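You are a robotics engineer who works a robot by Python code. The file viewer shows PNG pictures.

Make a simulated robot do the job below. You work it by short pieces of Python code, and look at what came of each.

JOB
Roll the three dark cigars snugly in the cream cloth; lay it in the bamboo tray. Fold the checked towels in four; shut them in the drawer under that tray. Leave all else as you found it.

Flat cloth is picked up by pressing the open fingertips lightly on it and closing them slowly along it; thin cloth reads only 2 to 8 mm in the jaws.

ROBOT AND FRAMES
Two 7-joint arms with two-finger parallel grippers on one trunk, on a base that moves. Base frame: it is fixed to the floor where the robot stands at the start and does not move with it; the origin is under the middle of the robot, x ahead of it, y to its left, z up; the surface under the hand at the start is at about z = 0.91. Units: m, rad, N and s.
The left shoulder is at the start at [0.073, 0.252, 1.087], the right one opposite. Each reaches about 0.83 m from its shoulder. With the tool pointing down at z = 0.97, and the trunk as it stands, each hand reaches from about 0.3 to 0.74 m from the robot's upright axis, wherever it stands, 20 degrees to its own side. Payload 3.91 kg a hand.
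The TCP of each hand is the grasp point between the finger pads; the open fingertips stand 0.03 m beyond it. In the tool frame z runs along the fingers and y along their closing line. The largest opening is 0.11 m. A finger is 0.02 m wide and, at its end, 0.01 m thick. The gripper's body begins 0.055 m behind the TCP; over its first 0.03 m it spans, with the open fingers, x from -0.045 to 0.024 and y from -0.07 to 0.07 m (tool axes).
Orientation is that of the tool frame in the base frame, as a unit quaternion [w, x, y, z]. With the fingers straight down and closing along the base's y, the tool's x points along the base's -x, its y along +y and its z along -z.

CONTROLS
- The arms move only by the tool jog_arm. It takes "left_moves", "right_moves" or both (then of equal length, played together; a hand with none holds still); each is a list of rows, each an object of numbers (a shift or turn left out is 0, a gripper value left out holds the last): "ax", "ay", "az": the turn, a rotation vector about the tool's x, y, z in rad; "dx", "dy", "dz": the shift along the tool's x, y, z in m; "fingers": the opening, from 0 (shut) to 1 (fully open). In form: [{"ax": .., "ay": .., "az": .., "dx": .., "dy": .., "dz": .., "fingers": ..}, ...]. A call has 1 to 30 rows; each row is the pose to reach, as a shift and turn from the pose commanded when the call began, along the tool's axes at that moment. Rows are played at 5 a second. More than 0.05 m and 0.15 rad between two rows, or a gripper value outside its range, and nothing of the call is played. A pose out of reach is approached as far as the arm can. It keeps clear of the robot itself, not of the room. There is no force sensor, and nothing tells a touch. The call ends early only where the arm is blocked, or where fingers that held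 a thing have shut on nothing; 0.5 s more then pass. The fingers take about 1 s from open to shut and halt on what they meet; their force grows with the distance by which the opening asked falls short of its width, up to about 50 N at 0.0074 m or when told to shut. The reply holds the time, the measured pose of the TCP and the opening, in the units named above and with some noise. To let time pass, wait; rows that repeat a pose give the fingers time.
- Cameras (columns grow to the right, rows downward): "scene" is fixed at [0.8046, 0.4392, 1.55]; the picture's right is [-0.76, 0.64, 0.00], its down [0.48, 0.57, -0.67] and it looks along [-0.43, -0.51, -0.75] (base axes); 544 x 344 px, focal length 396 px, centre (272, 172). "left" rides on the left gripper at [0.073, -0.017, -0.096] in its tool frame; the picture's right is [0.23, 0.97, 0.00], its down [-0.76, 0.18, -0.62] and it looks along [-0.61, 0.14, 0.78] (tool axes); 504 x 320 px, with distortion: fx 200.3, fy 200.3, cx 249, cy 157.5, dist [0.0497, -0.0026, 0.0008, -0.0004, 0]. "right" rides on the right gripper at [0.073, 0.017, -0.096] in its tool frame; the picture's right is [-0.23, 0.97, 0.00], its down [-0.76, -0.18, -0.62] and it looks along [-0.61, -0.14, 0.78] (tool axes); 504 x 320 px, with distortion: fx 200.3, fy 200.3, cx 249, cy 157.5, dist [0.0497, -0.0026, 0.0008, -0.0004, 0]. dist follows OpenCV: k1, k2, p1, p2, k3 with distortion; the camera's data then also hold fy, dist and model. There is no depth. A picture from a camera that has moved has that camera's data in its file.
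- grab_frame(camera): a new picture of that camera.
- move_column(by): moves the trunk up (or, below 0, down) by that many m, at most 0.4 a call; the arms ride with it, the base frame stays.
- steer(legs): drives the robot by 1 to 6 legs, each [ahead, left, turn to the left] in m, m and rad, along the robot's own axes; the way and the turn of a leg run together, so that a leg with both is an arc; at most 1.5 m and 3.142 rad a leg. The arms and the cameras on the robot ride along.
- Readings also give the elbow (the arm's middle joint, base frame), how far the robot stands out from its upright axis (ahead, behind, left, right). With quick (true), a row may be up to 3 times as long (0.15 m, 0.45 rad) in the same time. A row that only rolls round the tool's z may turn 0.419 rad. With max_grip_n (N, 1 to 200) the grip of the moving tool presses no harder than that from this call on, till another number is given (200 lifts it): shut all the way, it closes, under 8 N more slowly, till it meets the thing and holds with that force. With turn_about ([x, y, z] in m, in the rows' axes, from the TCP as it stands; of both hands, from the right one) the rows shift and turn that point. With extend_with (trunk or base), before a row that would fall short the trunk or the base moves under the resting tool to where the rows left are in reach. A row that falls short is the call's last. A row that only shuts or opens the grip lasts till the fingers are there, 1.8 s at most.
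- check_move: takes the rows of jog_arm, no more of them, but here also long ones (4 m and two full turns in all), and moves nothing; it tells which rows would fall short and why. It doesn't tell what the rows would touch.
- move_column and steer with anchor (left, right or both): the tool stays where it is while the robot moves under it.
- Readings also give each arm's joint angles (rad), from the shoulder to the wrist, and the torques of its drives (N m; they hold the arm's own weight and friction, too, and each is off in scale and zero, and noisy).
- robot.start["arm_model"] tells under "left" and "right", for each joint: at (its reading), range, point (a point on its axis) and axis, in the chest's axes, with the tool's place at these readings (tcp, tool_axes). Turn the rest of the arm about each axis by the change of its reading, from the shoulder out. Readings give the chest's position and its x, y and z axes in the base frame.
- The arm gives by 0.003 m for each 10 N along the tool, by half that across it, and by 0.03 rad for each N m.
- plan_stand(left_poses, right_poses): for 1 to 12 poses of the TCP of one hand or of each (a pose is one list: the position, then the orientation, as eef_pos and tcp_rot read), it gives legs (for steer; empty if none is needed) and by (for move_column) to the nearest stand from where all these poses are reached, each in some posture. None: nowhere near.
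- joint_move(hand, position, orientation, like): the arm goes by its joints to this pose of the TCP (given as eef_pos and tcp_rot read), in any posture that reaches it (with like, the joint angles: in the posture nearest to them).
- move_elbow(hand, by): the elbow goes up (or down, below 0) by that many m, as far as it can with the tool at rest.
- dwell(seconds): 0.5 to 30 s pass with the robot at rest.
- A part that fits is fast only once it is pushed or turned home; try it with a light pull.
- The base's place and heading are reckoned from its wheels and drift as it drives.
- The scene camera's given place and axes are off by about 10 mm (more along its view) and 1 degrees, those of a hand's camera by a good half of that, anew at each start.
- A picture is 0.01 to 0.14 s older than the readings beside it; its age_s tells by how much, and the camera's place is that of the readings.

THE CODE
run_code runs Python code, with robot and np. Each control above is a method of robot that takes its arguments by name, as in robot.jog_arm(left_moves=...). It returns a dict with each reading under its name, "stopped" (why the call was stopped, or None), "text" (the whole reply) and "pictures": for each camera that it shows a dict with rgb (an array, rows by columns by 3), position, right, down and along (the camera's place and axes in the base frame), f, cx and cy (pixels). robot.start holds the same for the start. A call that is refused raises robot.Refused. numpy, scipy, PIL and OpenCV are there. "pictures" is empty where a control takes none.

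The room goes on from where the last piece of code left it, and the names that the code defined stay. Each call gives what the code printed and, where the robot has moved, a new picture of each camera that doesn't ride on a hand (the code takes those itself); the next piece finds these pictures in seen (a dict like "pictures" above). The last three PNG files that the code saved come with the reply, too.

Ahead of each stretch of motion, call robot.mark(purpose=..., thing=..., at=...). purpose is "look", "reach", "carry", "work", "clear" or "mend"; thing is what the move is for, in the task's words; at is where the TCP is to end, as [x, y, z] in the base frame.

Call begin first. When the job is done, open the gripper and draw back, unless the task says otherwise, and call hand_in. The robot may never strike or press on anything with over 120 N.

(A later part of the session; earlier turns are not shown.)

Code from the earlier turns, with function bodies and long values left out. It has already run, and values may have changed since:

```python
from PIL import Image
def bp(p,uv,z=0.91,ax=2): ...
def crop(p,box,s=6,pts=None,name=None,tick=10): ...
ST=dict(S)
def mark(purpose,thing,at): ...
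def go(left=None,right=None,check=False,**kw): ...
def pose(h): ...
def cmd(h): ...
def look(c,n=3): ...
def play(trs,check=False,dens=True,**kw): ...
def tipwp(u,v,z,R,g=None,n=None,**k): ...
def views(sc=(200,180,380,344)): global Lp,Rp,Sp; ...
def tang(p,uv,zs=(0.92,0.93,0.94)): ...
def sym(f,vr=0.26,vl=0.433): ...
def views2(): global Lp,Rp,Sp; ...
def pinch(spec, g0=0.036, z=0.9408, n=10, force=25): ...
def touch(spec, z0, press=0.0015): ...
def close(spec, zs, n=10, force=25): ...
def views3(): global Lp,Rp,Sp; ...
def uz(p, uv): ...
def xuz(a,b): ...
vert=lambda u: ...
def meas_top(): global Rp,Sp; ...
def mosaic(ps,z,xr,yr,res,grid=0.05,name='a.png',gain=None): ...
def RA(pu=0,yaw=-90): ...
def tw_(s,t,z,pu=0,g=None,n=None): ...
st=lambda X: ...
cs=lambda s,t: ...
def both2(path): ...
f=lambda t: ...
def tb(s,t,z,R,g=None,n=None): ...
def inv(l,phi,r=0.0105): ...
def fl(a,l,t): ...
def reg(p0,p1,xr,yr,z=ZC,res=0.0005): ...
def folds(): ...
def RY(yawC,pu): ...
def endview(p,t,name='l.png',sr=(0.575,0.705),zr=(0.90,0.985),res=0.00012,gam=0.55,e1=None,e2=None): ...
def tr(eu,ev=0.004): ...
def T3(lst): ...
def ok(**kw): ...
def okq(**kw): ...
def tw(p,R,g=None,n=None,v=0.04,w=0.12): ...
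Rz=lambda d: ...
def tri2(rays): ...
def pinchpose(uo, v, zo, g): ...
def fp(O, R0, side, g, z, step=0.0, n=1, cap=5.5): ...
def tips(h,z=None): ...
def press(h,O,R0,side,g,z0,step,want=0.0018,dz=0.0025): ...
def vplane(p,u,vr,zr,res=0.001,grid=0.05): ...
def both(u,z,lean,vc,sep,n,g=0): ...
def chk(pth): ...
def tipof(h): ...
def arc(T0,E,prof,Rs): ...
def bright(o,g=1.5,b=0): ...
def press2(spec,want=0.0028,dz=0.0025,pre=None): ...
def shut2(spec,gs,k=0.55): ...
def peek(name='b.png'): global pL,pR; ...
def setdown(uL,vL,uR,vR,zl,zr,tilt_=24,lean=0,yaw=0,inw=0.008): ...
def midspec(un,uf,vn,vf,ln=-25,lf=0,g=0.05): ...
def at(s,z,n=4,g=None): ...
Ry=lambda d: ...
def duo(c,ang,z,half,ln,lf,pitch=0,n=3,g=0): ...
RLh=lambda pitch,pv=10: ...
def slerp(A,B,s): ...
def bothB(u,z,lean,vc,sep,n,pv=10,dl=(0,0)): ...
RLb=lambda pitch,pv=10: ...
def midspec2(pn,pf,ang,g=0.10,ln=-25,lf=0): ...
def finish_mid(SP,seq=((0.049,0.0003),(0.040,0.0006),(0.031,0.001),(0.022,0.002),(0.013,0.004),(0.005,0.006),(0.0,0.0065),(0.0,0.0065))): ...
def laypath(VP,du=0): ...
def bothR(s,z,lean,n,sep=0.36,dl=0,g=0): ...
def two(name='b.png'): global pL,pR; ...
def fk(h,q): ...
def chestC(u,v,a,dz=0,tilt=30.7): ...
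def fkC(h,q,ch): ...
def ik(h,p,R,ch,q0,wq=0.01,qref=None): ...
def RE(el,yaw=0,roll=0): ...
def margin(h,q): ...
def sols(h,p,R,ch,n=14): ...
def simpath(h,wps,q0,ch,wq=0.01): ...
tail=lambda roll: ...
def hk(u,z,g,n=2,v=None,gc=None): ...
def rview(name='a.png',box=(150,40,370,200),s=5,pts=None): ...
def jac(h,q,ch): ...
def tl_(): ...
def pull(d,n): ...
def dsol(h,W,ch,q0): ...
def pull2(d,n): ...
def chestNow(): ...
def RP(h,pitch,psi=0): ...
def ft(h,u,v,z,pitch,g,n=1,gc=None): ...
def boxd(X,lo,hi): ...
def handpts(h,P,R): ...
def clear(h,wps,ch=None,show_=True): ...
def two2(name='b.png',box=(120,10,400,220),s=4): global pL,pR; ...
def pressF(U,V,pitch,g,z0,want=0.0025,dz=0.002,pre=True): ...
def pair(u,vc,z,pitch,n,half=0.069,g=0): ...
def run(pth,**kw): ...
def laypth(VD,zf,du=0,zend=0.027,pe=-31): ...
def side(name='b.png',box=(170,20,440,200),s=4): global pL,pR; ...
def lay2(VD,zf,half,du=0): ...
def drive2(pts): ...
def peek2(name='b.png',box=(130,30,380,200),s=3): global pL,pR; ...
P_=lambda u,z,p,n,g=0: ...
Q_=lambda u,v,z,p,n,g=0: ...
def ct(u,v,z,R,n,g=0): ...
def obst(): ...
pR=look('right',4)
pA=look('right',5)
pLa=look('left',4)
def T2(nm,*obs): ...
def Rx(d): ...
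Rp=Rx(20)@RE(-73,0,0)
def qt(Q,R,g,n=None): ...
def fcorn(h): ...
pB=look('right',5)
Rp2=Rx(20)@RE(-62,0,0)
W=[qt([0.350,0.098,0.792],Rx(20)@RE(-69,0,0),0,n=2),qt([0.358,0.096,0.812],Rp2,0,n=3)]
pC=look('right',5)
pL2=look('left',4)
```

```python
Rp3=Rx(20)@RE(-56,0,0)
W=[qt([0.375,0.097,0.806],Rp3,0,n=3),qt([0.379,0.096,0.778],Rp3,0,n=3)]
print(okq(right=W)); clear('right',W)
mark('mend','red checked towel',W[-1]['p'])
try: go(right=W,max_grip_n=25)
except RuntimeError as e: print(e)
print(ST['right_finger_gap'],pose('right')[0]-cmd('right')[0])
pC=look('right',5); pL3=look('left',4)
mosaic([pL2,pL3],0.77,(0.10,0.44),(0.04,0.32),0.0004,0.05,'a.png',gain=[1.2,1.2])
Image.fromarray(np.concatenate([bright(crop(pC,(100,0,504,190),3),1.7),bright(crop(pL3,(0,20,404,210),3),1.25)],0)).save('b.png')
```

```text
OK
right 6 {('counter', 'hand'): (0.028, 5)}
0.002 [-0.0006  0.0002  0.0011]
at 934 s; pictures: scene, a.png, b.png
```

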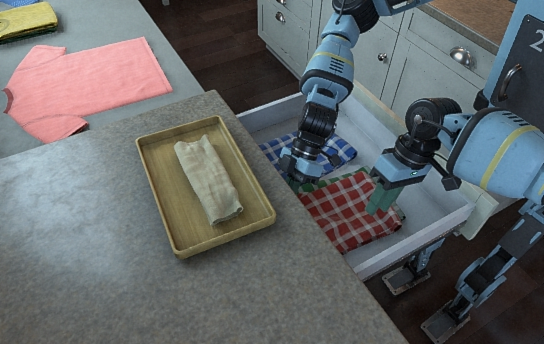

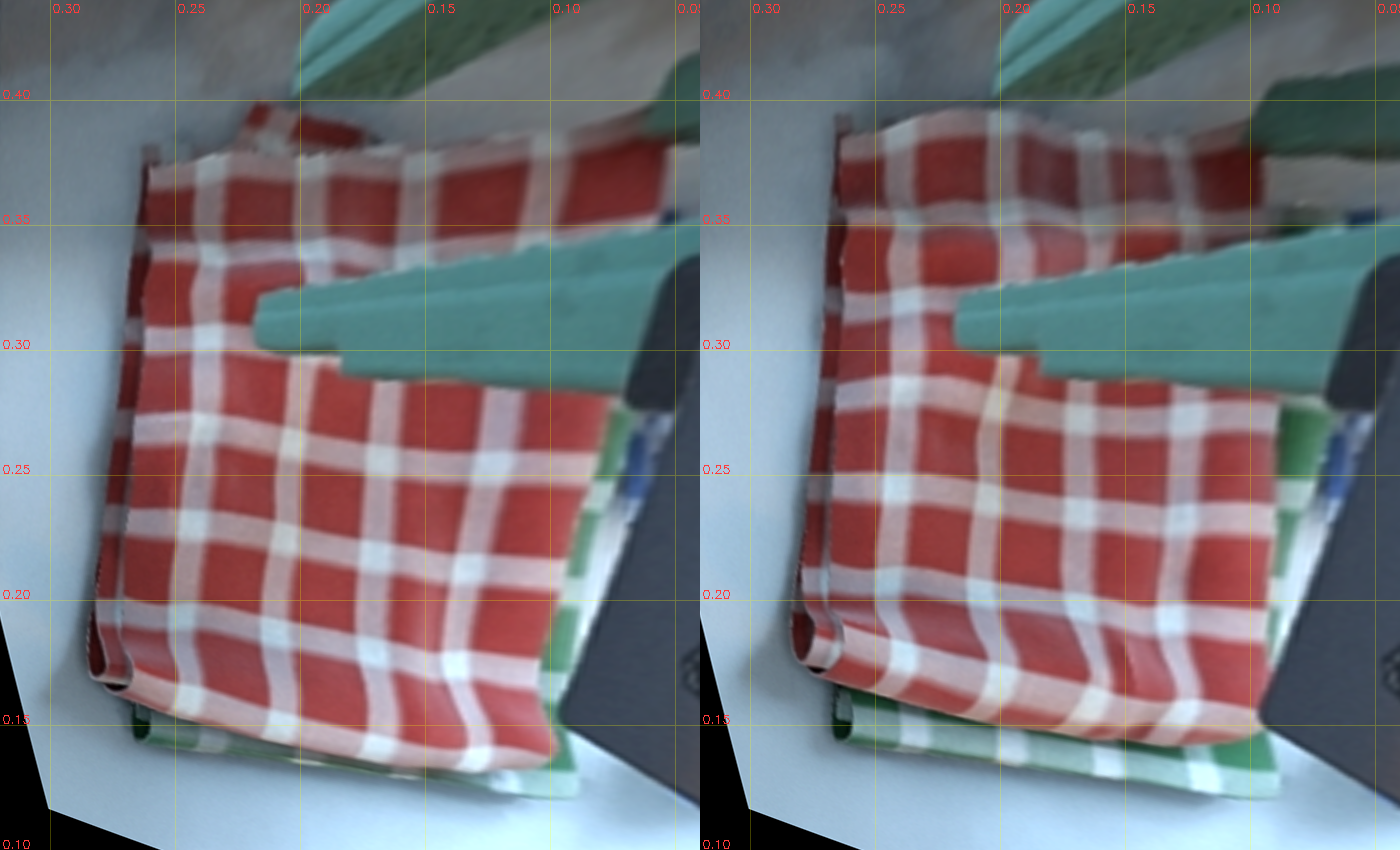

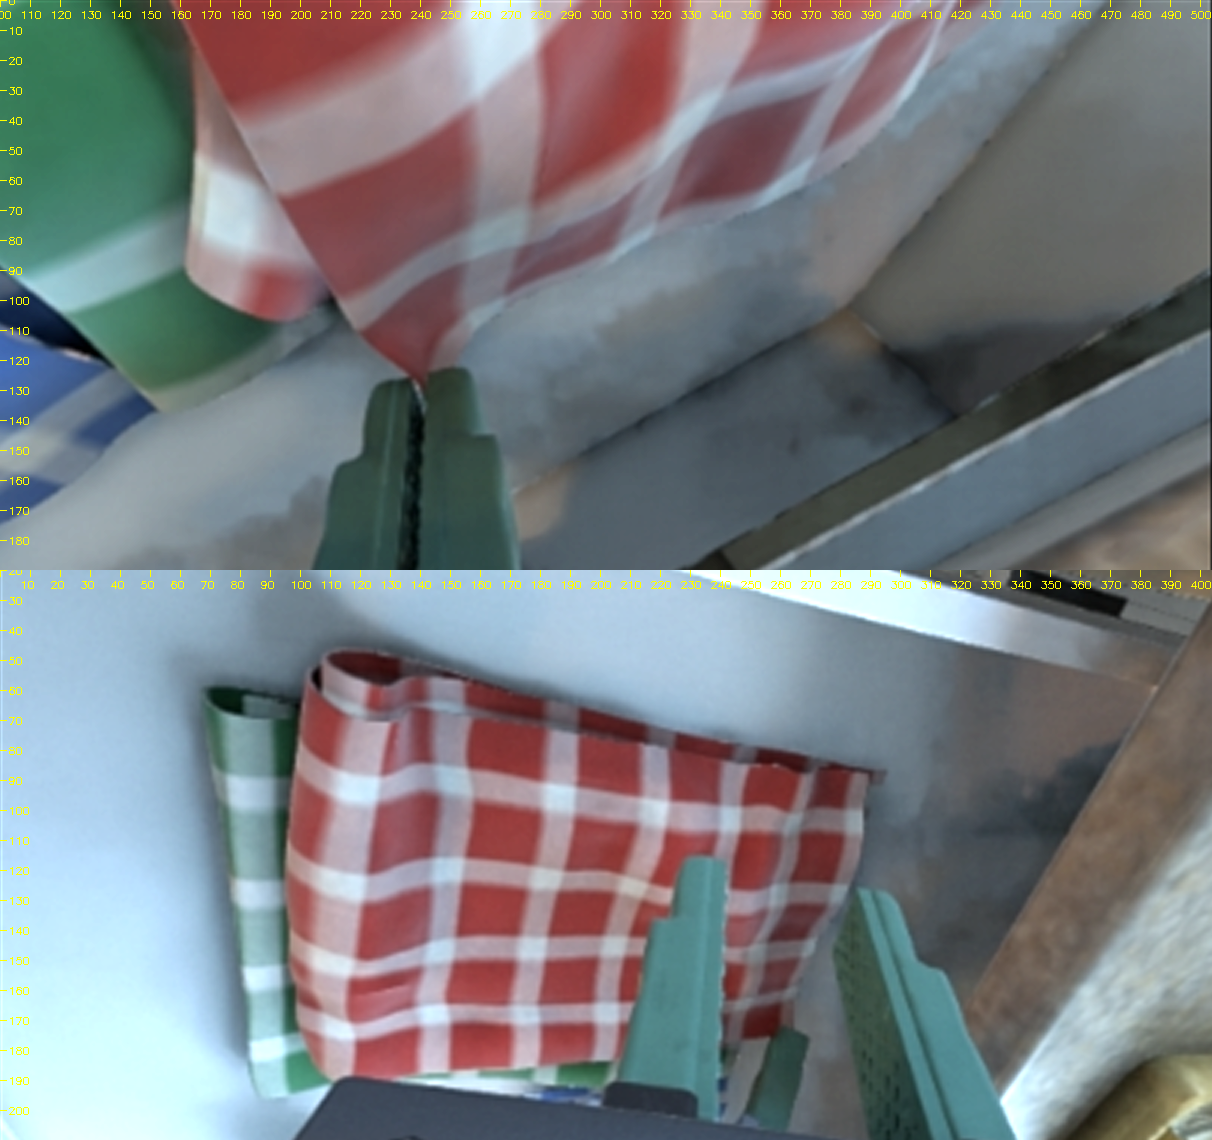

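```python
Rp4=Rx(14)@RE(-68,0,0)
W=[qt([0.379,0.088,0.776],Rp3,0.028,n=3),qt([0.376,0.072,0.788],Rp3,0.030,n=2),qt([0.35,0.062,0.812],Rx(17)@RE(-62,0,0),0.028,n=2),qt([0.312,0.064,0.805],Rp4,0.024,n=3)]
print(okq(right=W)); clear('right',W)
mark('mend','red checked towel',W[-1]['p'])
go(right=W)
pD=look('right',5); pL4=look('left',4)
mosaic([pL3,pL4],0.77,(0.10,0.44),(0.04,0.32),0.0004,0.05,'a.png',gain=[1.2,1.2])
Image.fromarray(bright(crop(pD,(160,10,360,170),6),1.7)).save('b.png')
```

```text
OK
right 10 {('counter', 'hand'): (0.028, 2)}
at 936 s; pictures: scene, a.png, b.png
```

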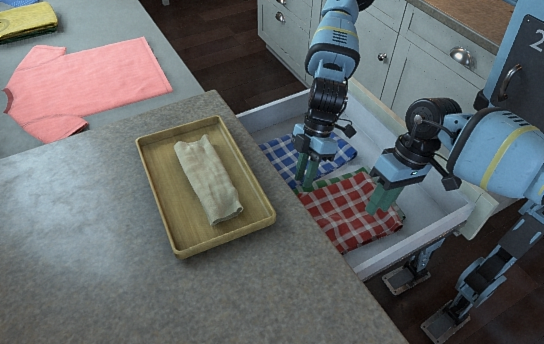

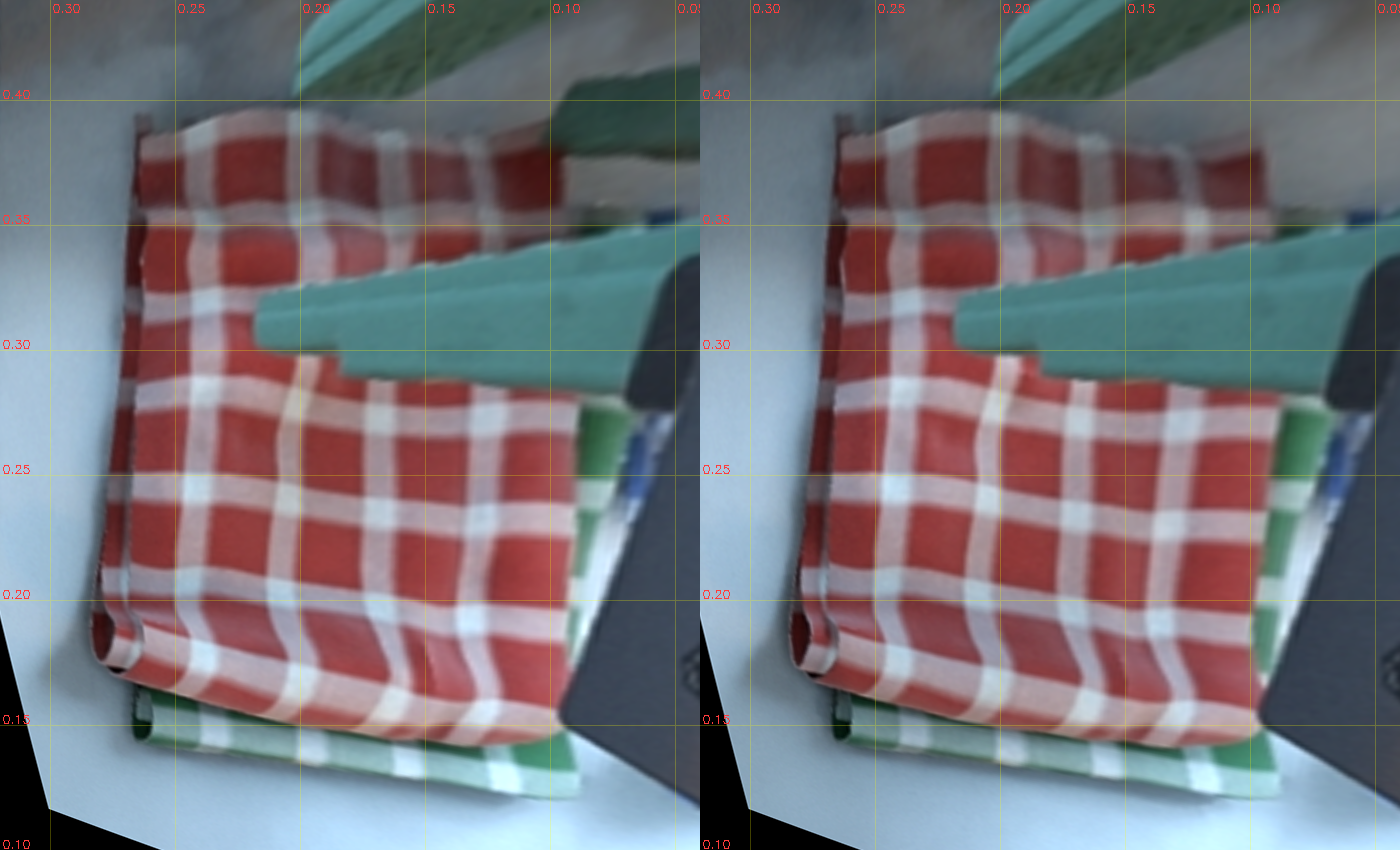

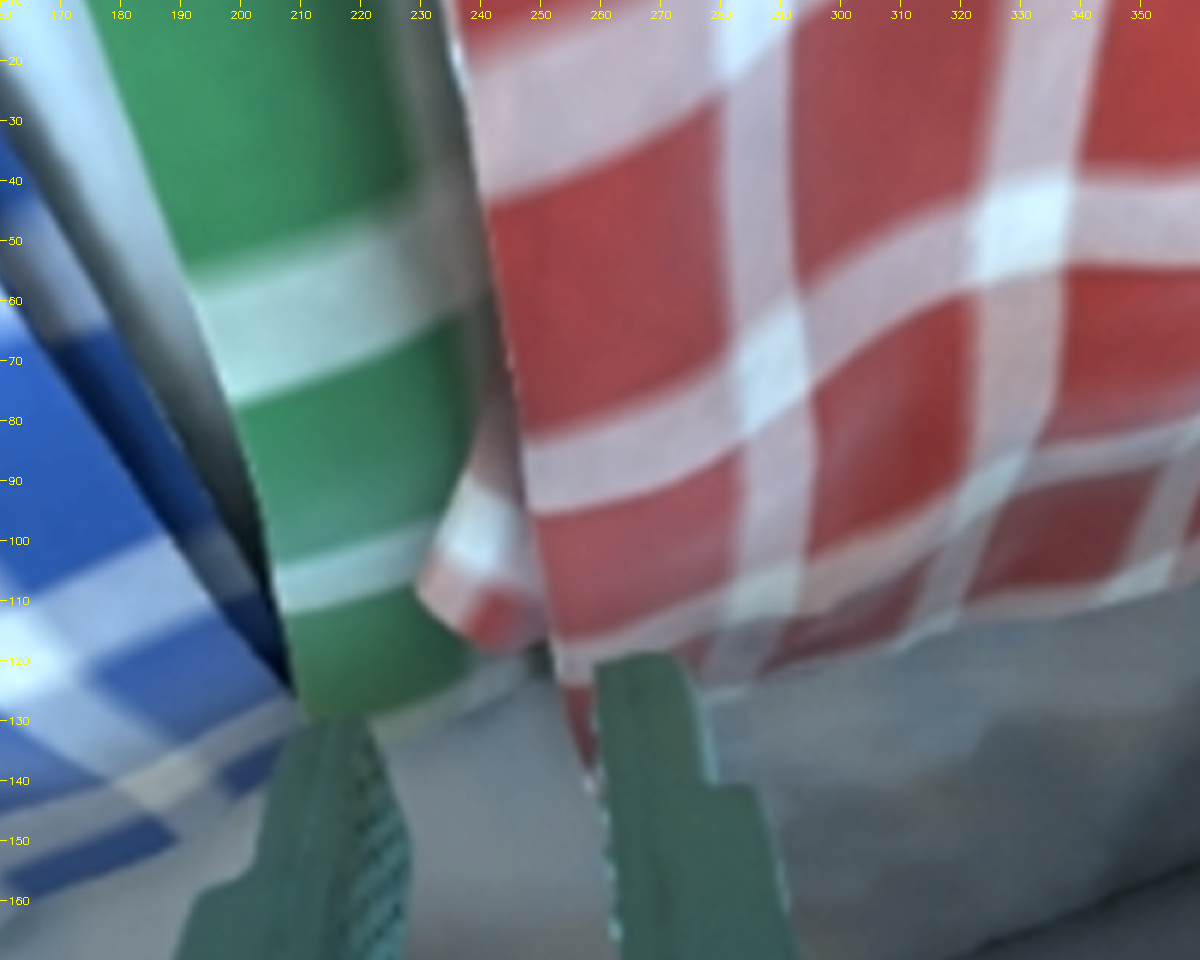

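```python
T2('bottom crest corner',(pR,(311.5,32)),(pA,(278,115.5)),(pB,(181.5,95.5)),(pD,(229.5,108.5)))
T2('bottom corner white sq',(pR,(304.5,23)),(pA,(288,107.5)),(pB,(192,81)),(pD,(238.5,97)))
T2('bottom corner red/white end',(pB,(192.5,102.5)),(pD,(237,114.5)))
T2('green s1 near at red',(pR,(302.8,28.5)),(pB,(183,79.5)),(pD,(232.5,96.5)))
T2('green edge s1 near',(pR,(300.5,50.5)),(pD,(205.5,104.5)))
T2('green in stripe2 far',(pB,(175,31.5)),(pD,(235.5,62.5)))
for z in (0.786,0.792): print(z,np.round(bp(pD,np.array([[247.5,84],[249.5,95.5],[252.5,117]]),z),4))
T2('top crest s2 far',(pC,(193.5,65)),(pD,(249.5,95.5)))
print(np.round(fcorn('right'),4))
Image.fromarray(bright(crop(pC,(140,30,260,140),8),1.7)).save('a.png')
```

```text
bottom crest corner [0.3222 0.0749 0.7795] [0.0004, 0.0003, 0.0015, 0.0014]
bottom corner white sq [0.3146 0.0849 0.7803] [0.0009, 0.0002, 0.0023, 0.0018]
bottom corner red/white end [0.3327 0.0788 0.7775] [0.0014, 0.0014]
green s1 near at red [0.313  0.0803 0.7786] [0.0008, 0.002, 0.0013]
green edge s1 near [0.3099 0.0584 0.7784] [0.0003, 0.0003]
green in stripe2 far [0.2914 0.0901 0.7729] [0.0009, 0.0009]
0.786 [[0.301  0.0915 0.786 ]
 [0.3112 0.0907 0.786 ]
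 [0.3341 0.0885 0.786 ]]
0.792 [[0.2959 0.0905 0.792 ]
 [0.3056 0.0898 0.792 ]
 [0.3273 0.0877 0.792 ]]
top crest s2 far [0.3139 0.0911 0.7838] [0.0004, 0.0004]
[[0.3111 0.0631 0.8058]
 [0.3297 0.0613 0.813 ]
 [0.3112 0.0534 0.8034]
 [0.3297 0.0516 0.8107]
 [0.3111 0.0875 0.8118]
 [0.3297 0.0858 0.8191]
 [0.3111 0.0973 0.8142]
 [0.3297 0.0955 0.8215]]
at 936 s; pictures: a.png
```

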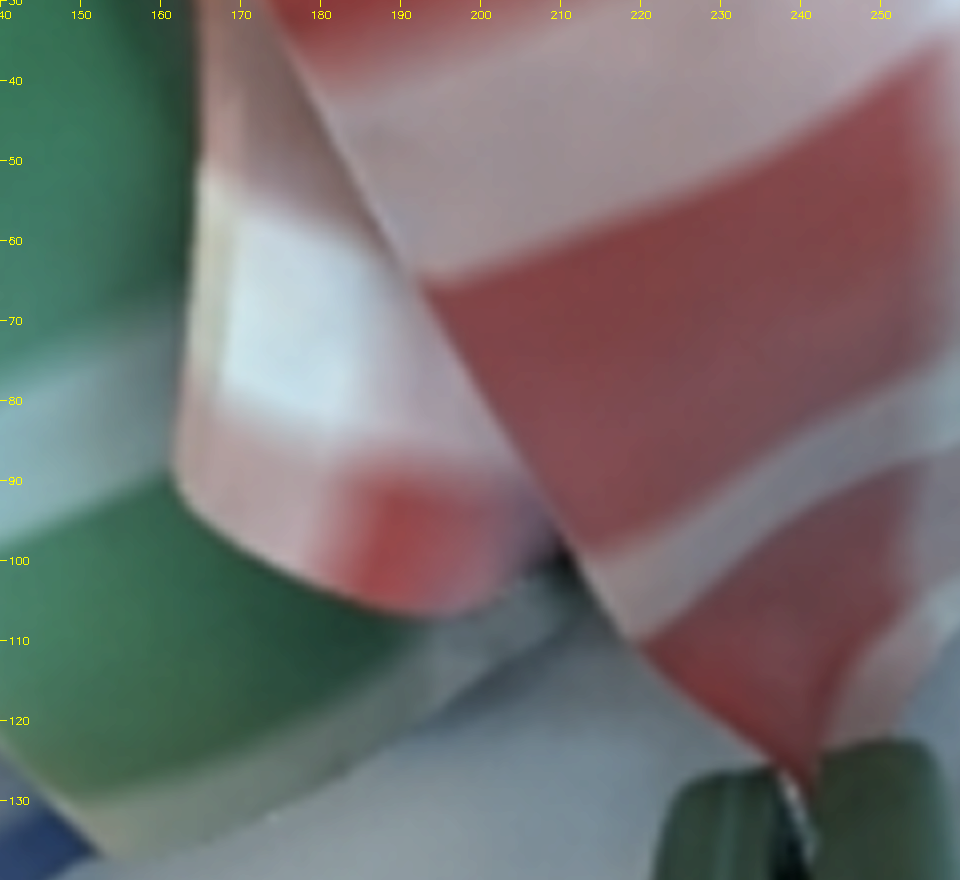

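```python
Rb=Rx(8)@RE(-79,0,0)
W=[qt([0.312,0.062,0.795],Rb,0.014,n=3),qt([0.312,0.062,0.7805],Rb,0.014,n=2),qt([0.312,0.066,0.780],Rb,0.026,n=3),qt([0.312,0.067,0.773],Rb,0.026,n=2)]
print(okq(right=W)); clear('right',W)
mark('mend','red checked towel',W[-1]['p'])
go(right=W)
pE=look('right',5)
print(pose('right')[0]-cmd('right')[0]); print(np.round(fcorn('right'),4))
Image.fromarray(bright(crop(pE,(170,40,320,170),8),1.7)).save('b.png')
```

```text
OK
right 10 {('counter', 'hand'): (0.055, 2)}
[-0.0001  0.0001  0.0013]
[[0.3118 0.0673 0.7743]
 [0.3314 0.0668 0.778 ]
 [0.3118 0.0574 0.7729]
 [0.3314 0.0569 0.7766]
 [0.3118 0.0926 0.7779]
 [0.3314 0.092  0.7816]
 [0.3118 0.1025 0.7792]
 [0.3315 0.1019 0.783 ]]
at 938 s; pictures: scene, b.png
```

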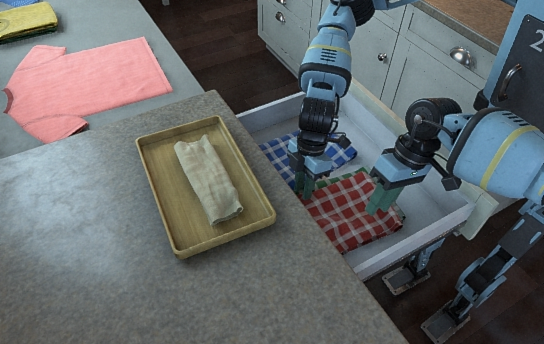

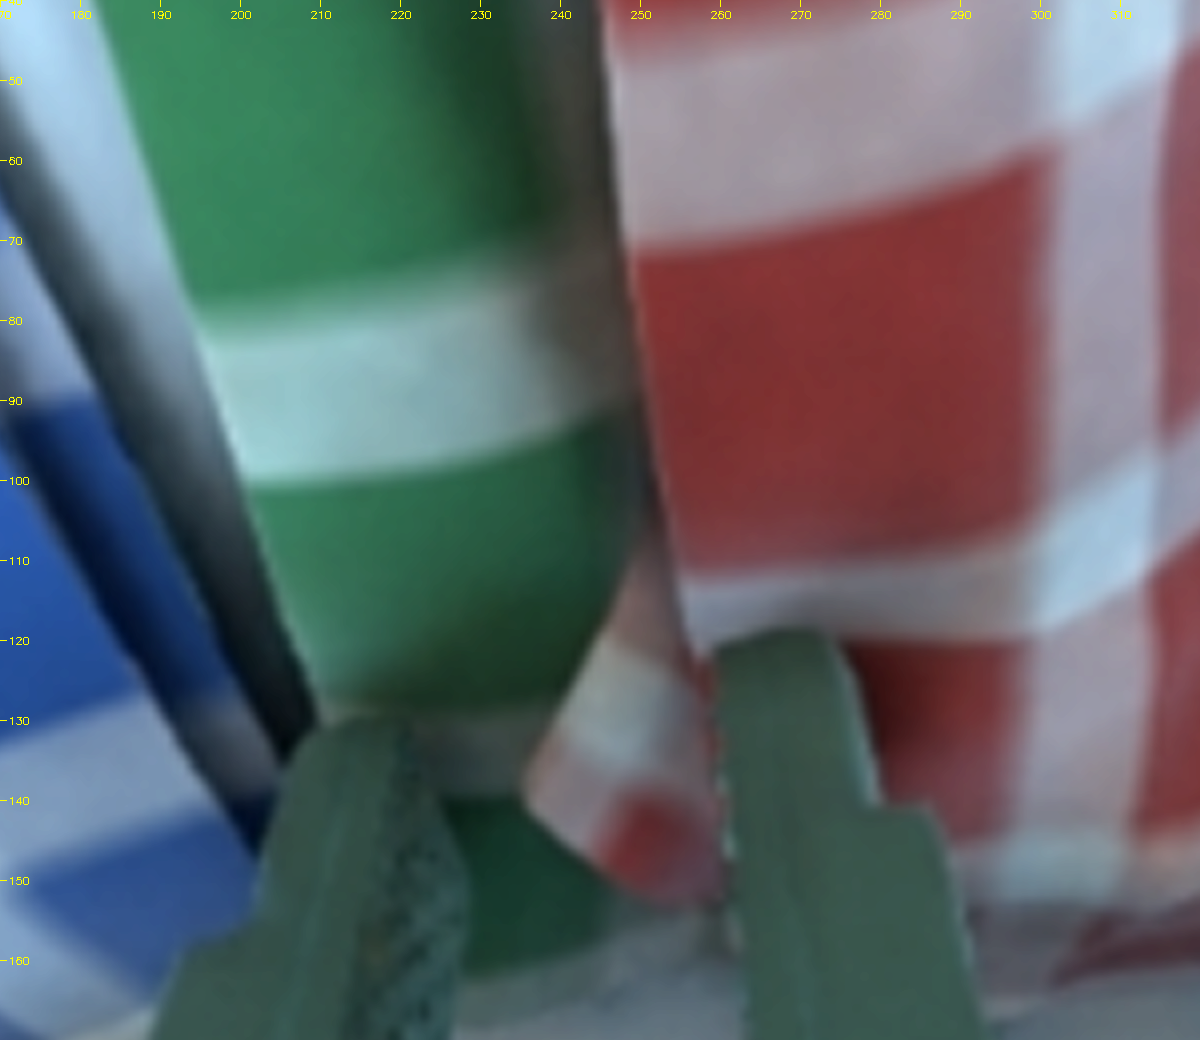

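```python
print(np.round(fcorn('right')[[0,4]],4),ST['right_finger_gap'])
W=[qt([0.312,0.069,0.7715],Rb,0.022,n=2),qt([0.312,0.072,0.771],Rb,0.014,n=2),qt([0.312,0.074,0.771],Rb,0.007,n=2),qt([0.312,0.075,0.771],Rb,0.0,n=2)]
mark('mend','red checked towel',W[-1]['p'])
try: go(right=W,max_grip_n=25)
except RuntimeError as e: print(e)
print(ST['right_finger_gap'],pose('right')[0]-cmd('right')[0])
pE=look('right',5)
Image.fromarray(bright(crop(pE,(170,40,320,170),8),1.8)).save('b.png')
```

```text
[[0.3118 0.0673 0.7743]
 [0.3118 0.0926 0.7779]] 0.0255
0.0 [-0.0006  0.0005  0.0012]
at 941 s; pictures: scene, b.png
```

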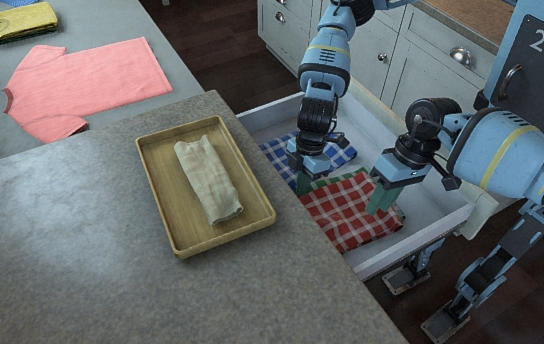

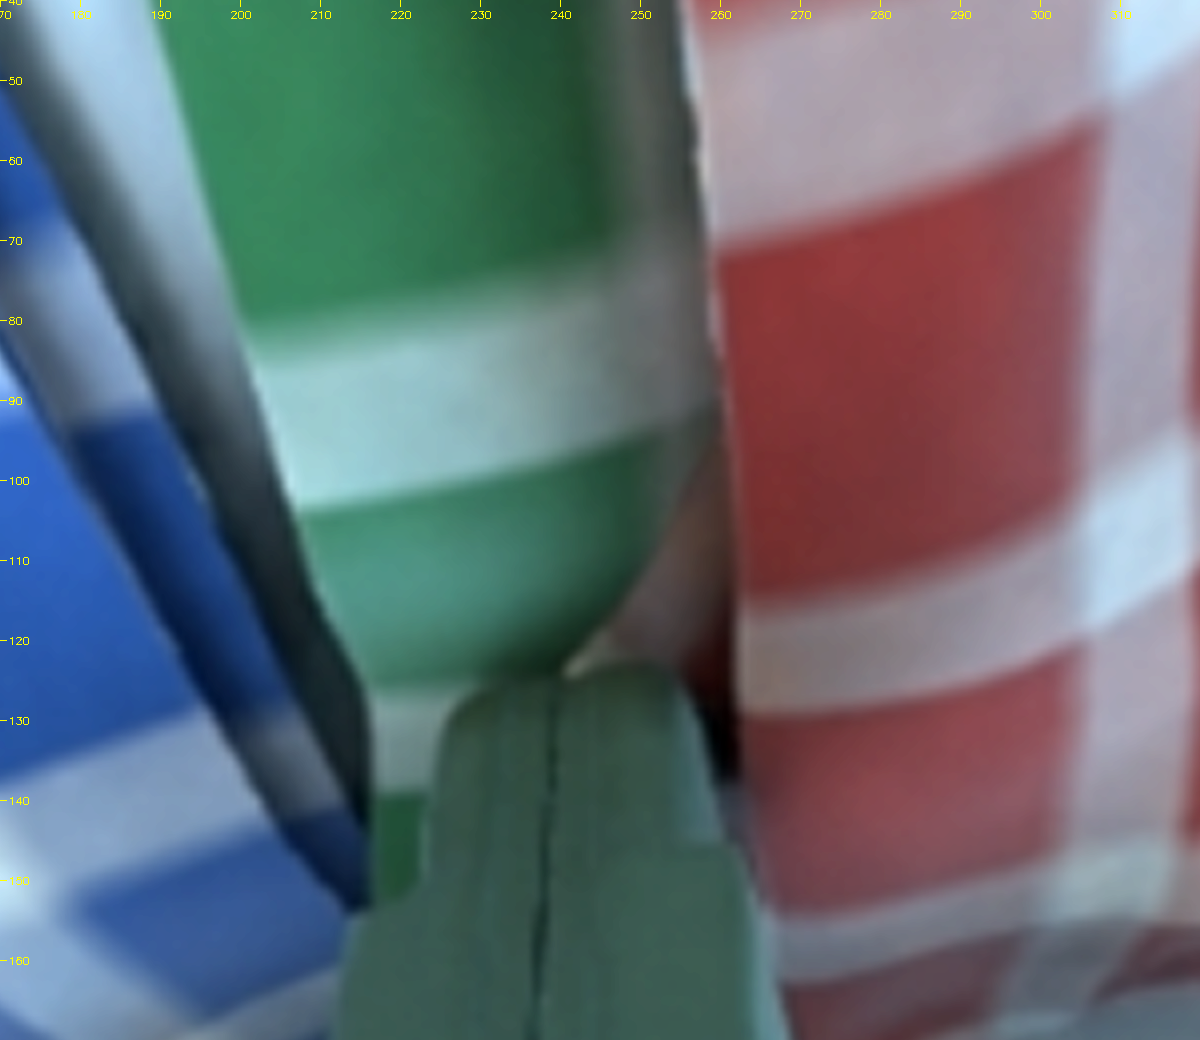

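```python
Rb2=Rx(-5)@RE(-76,0,0)
W=[qt([0.314,0.076,0.7695],Rb2,0.0,n=2),qt([0.334,0.076,0.769],Rb2,0.0,n=4)]
print(okq(right=W)); clear('right',W)
mark('mend','red checked towel',W[-1]['p'])
go(right=W)
print(ST['right_finger_gap'],pose('right')[0]-cmd('right')[0])
pF=look('right',5); pL5=look('left',4)
Image.fromarray(bright(crop(pF,(170,20,320,170),7),1.8)).save('b.png')
mosaic([pL4,pL5],0.77,(0.10,0.44),(0.04,0.32),0.0004,0.05,'a.png',gain=[1.2,1.2])
```

```text
OK
right 6 {('counter', 'hand'): (0.038, 5)}
0.0 [-0.0001 -0.0006  0.0016]
at 943 s; pictures: scene, b.png, a.png
```

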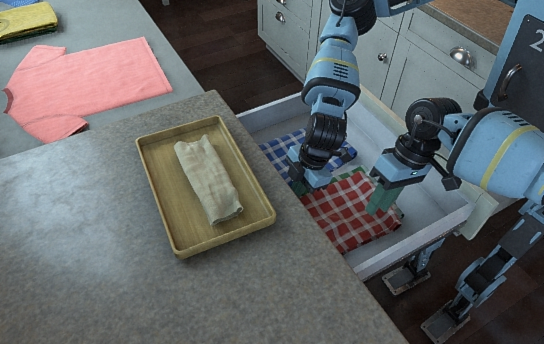

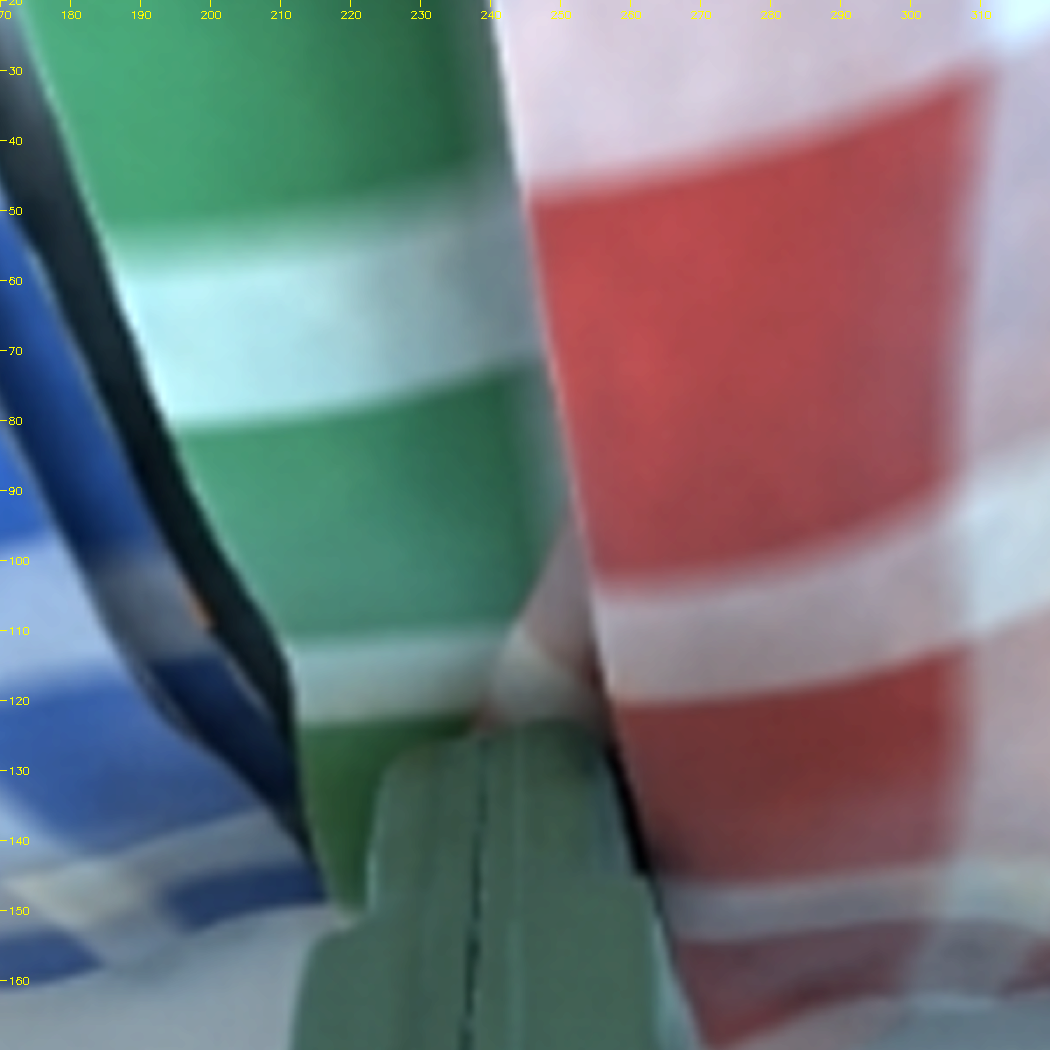

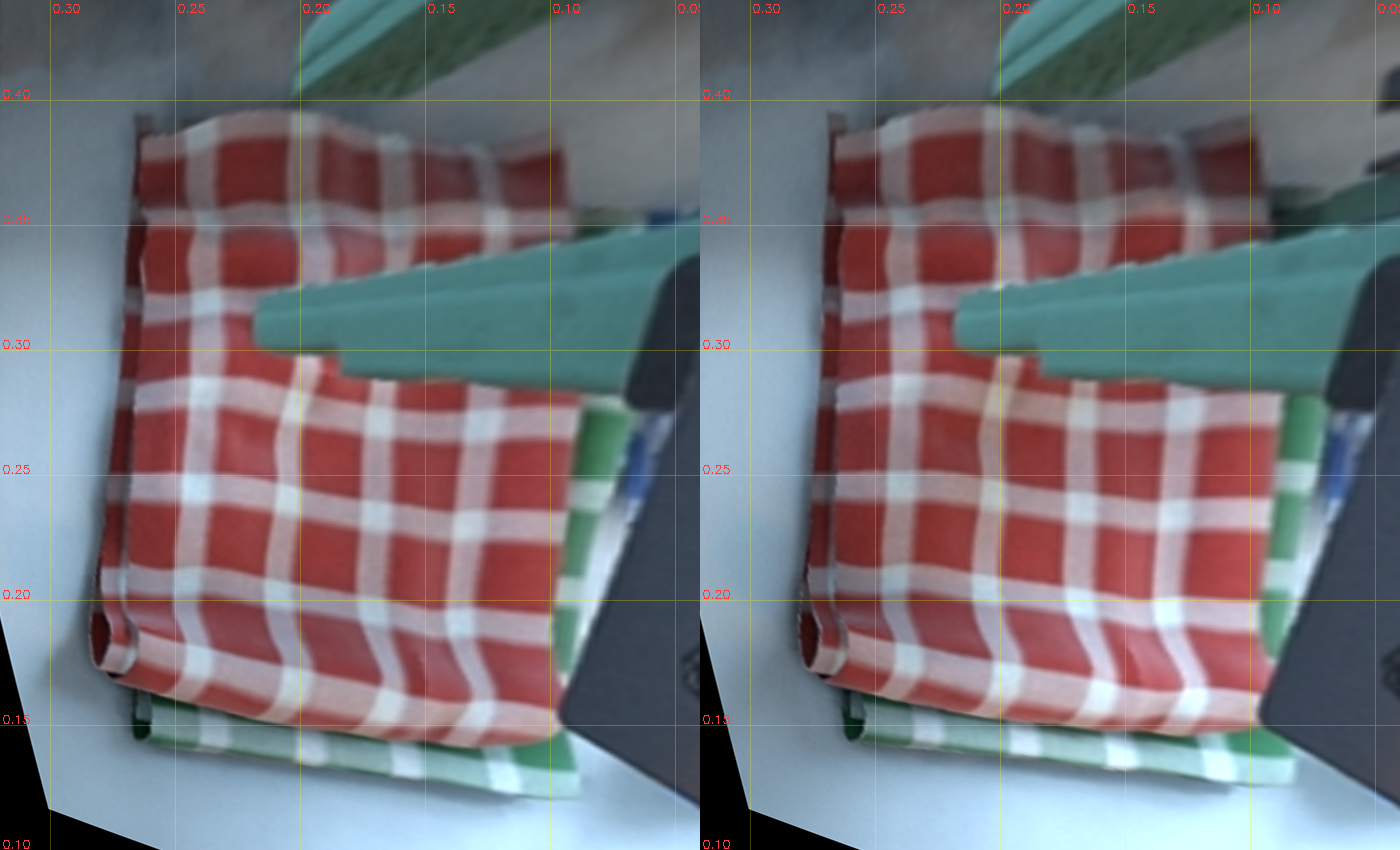

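```python
Rc2=Rx(24)@RE(-78,0,0)
W=[qt([0.332,0.074,0.782],Rb2,0.004,n=2),qt([0.321,0.064,0.792],Rc2,0.018,n=4)]
print(okq(right=W)); clear('right',W)
mark('mend','red checked towel',W[-1]['p'])
go(right=W[:1]); pG0=look('right',4)
go(right=W[1:])
pG=look('right',5)
Image.fromarray(np.concatenate([bright(crop(pG0,(190,60,300,170),7),1.8),bright(crop(pG,(190,60,300,170),7),1.8)],1)).save('b.png')
print(np.round(fcorn('right'),4))
```

```text
OK
right 6 {('counter', 'hand'): (0.039, 0)}
[[0.3209 0.0633 0.7934]
 [0.3404 0.0616 0.7973]
 [0.3209 0.0541 0.7894]
 [0.3404 0.0524 0.7933]
 [0.3209 0.0798 0.8007]
 [0.3404 0.0781 0.8045]
 [0.3209 0.0889 0.8047]
 [0.3404 0.0872 0.8086]]
at 945 s; pictures: scene, b.png
```

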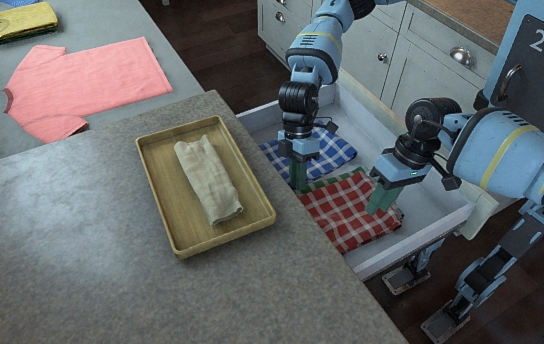

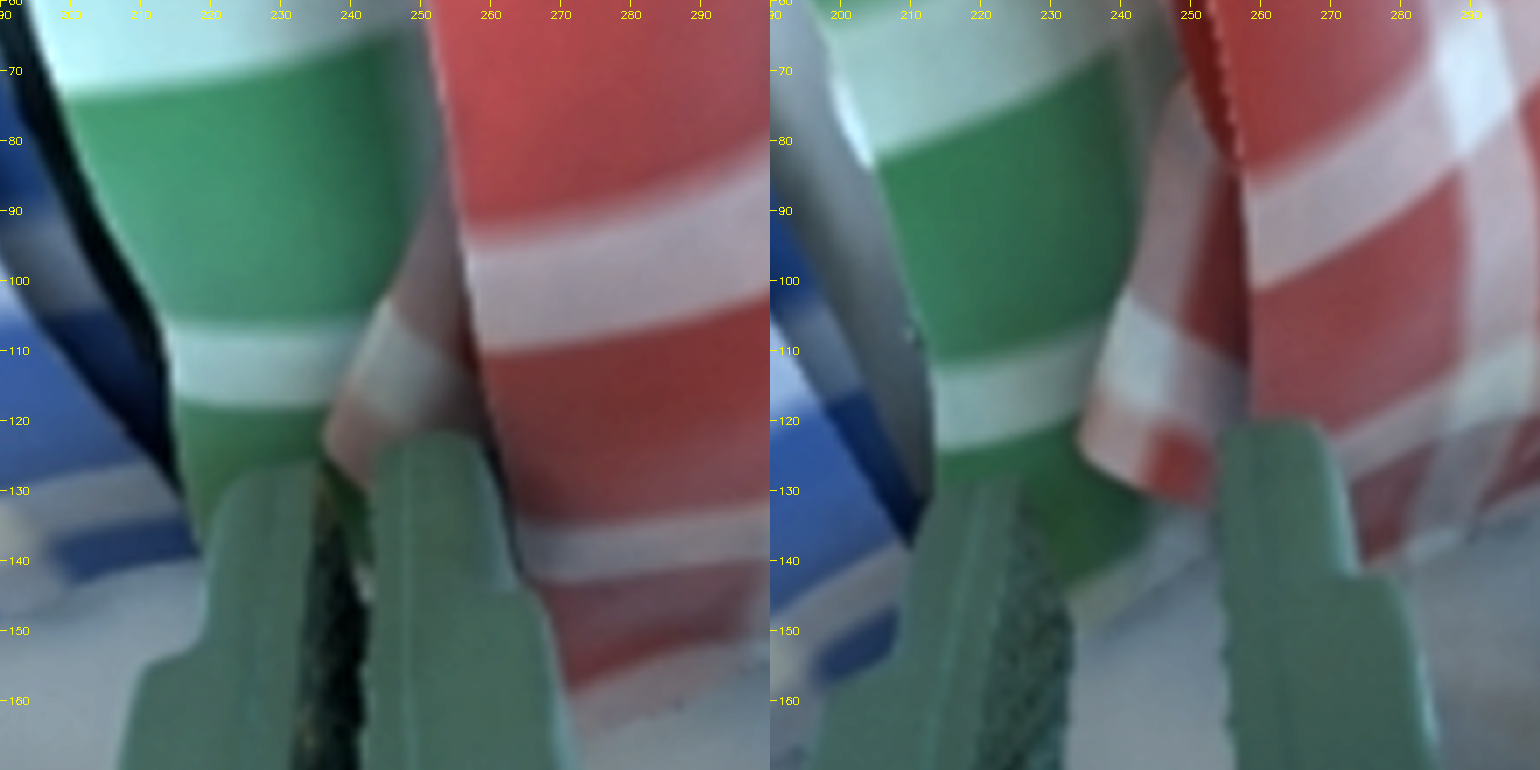

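```python
T2('tip',(pG0,(236,123)),(pG,(233.8,123.5)))
T2('sq near edge',(pG0,(245,102.5)),(pG,(241,101.5)))
T2('green edge near',(pG0,(213.5,106.5)),(pG,(212.8,112)))
T2('green edge far',(pG0,(214.7,118)),(pG,(213.5,124.5)))
T2('green at red',(pG0,(238,117.5)),(pG,(235.5,117.5)))
T2('crest s2 near',(pG0,(256.7,94)),(pG,(257.8,87)))
T2('crest s2 far',(pG0,(258.7,110)),(pG,(258.7,101.5)))
print(pG0['position'],pG['position'])
```

```text
tip [0.3334 0.0724 0.7777] [0.0004, 0.0004]
sq near edge [0.3174 0.0828 0.7784] [0.0001, 0.0001]
green edge near [0.3173 0.0613 0.776 ] [0.0009, 0.0009]
green edge far [0.3282 0.058  0.7747] [0.0008, 0.0008]
green at red [0.3286 0.0752 0.778 ] [0.0003, 0.0003]
crest s2 near [0.3043 0.0928 0.7907] [0.0002, 0.0002]
crest s2 far [0.3158 0.0918 0.7895] [0.0, 0.0]
[0.2398 0.105  0.8813] [0.2326 0.0486 0.8995]
at 945 s; pictures: none, as the robot has not moved
```

```python
Rc3=Rx(25)@RE(-84,0,0)
W=[qt([0.324,0.067,0.783],Rc3,0.018,n=2),qt([0.324,0.0735,0.7675],Rc3,0.018,n=3)]
print(okq(right=W)); clear('right',W)
mark('mend','red checked towel',W[-1]['p'])
go(right=W)
pH=look('right',5)
print(pose('right')[0]-cmd('right')[0]); print(np.round(fcorn('right'),4))
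Image.fromarray(bright(crop(pH,(190,70,300,180),9),1.9)).save('b.png')
```

```text
OK
right 5 {('counter', 'hand'): (0.035, 1), ('counter', 'arm'): (0.043, 4)}
[0.     0.0004 0.0019]
[[0.3241 0.0738 0.7694]
 [0.344  0.0729 0.7714]
 [0.3242 0.0647 0.7652]
 [0.3441 0.0639 0.7672]
 [0.324  0.0901 0.777 ]
 [0.3439 0.0893 0.7789]
 [0.324  0.0992 0.7812]
 [0.3439 0.0983 0.7831]]
at 947 s; pictures: scene, b.png
```

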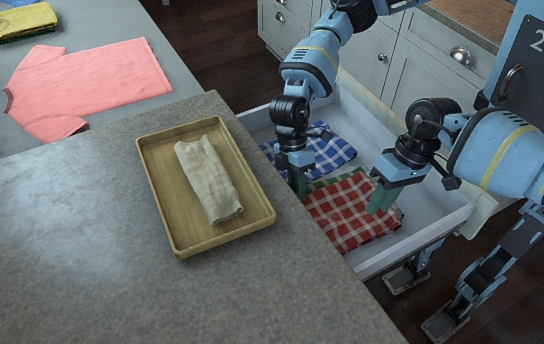

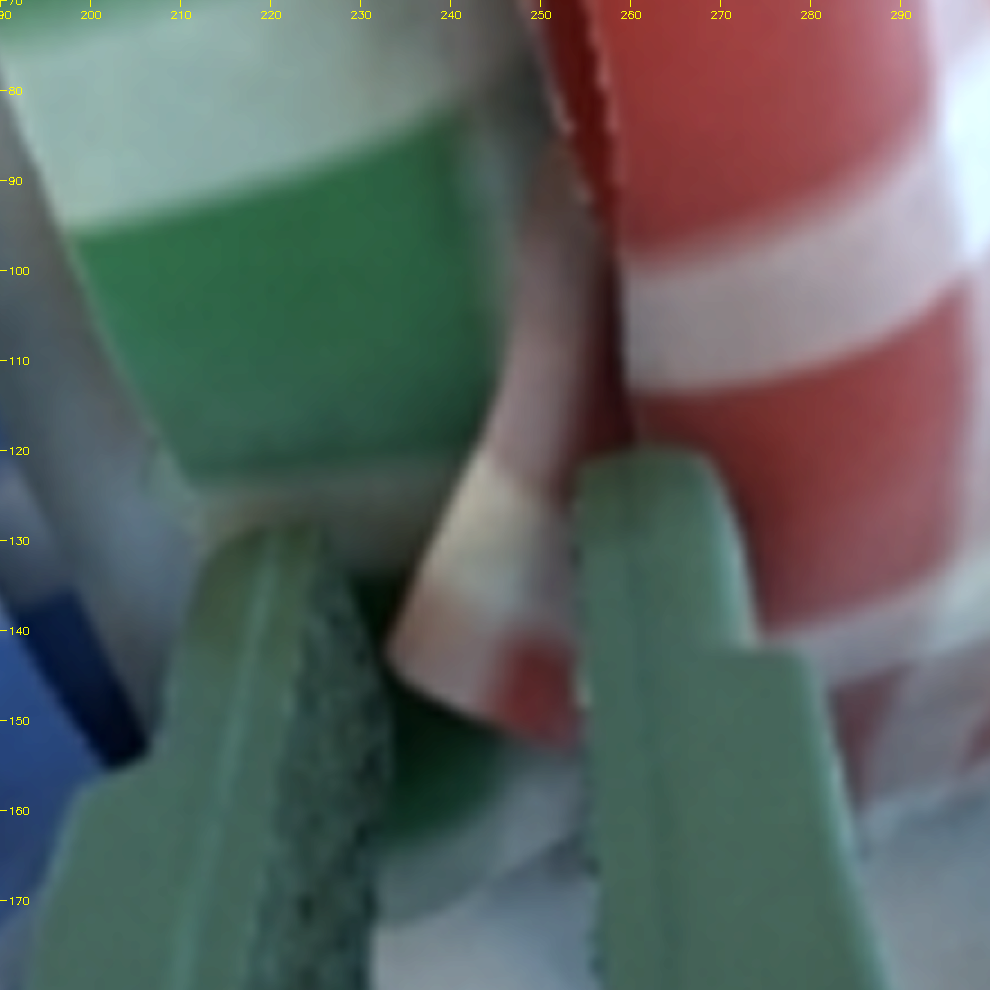

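```python
print(np.round(bp(pH,np.array([[233,142.5]]),0.3334,0),4))
W=[qt([0.324,0.078,0.7675],Rc3,0.014,n=3),qt([0.324,0.080,0.768],Rc3,0.007,n=3),qt([0.324,0.081,0.769],Rc3,0.0,n=2)]
mark('mend','red checked towel',W[-1]['p'])
try: go(right=W,max_grip_n=25)
except RuntimeError as e: print(e)
print(ST['right_finger_gap'],pose('right')[0]-cmd('right')[0])
pH2=look('right',5)
Image.fromarray(bright(crop(pH2,(190,70,300,180),9),1.9)).save('b.png')
```

```text
[[0.3334 0.0734 0.7746]]
0.002 [-0.0004  0.0006  0.0017]
at 949 s; pictures: scene, b.png
```

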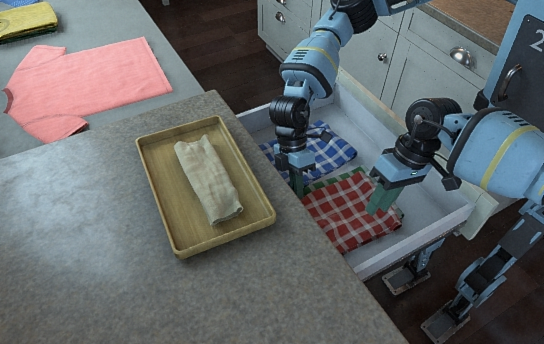

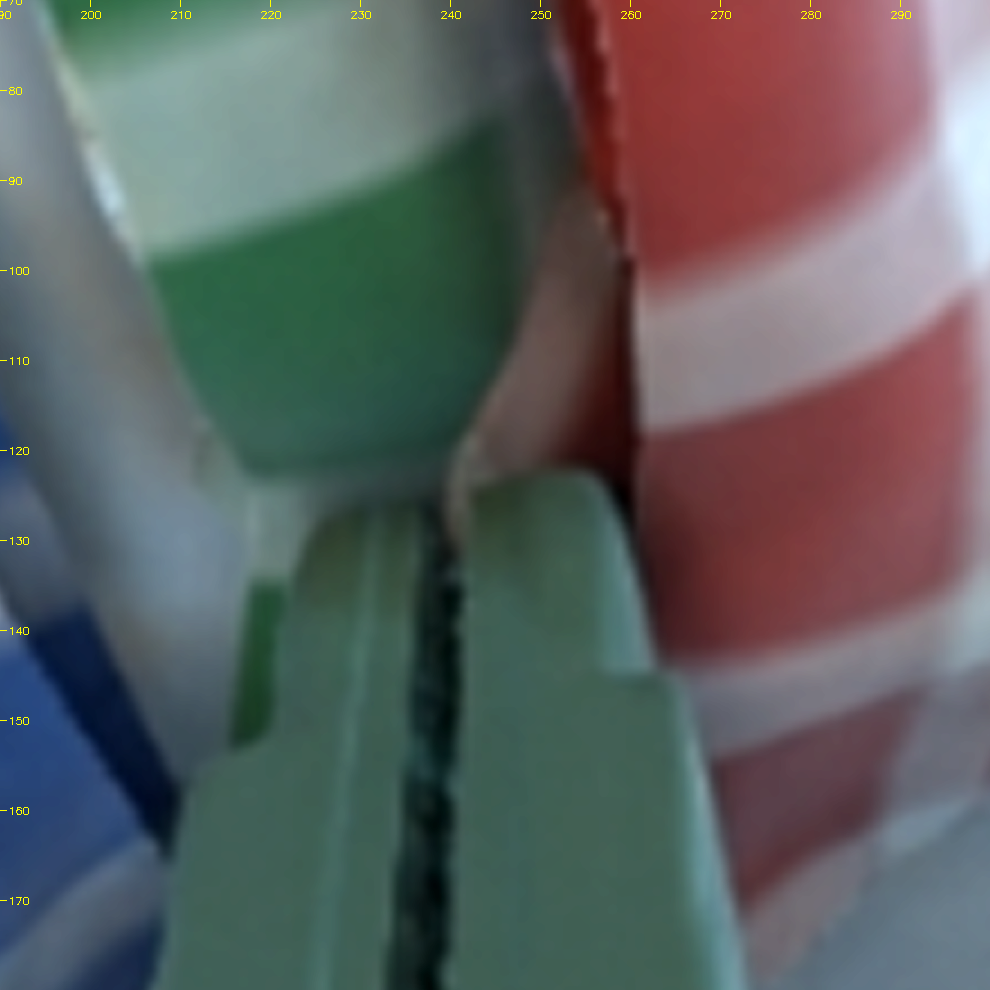

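```python
Rc4=Rx(25)@RE(-66,0,0)
W=[qt([0.327,0.079,0.784],Rx(25)@RE(-79,0,0),0,n=3),qt([0.356,0.082,0.785],Rc4,0,n=5)]
print(okq(right=W)); clear('right',W)
mark('mend','red checked towel',W[-1]['p'])
try: go(right=W,max_grip_n=25)
except RuntimeError as e: print(e)
print(ST['right_finger_gap'],pose('right')[0]-cmd('right')[0])
pI=look('right',5); pL6=look('left',4)
Image.fromarray(bright(crop(pI,(130,0,430,170),4),1.8)).save('b.png')
mosaic([pL5,pL6],0.77,(0.10,0.44),(0.04,0.32),0.0004,0.05,'a.png',gain=[1.2,1.2])
```

```text
OK
right 8 {('counter', 'hand'): (0.033, 7), ('counter', 'arm'): (0.048, 0)}
0.002 [-0.      0.0004  0.0012]
at 951 s; pictures: scene, b.png, a.png
```

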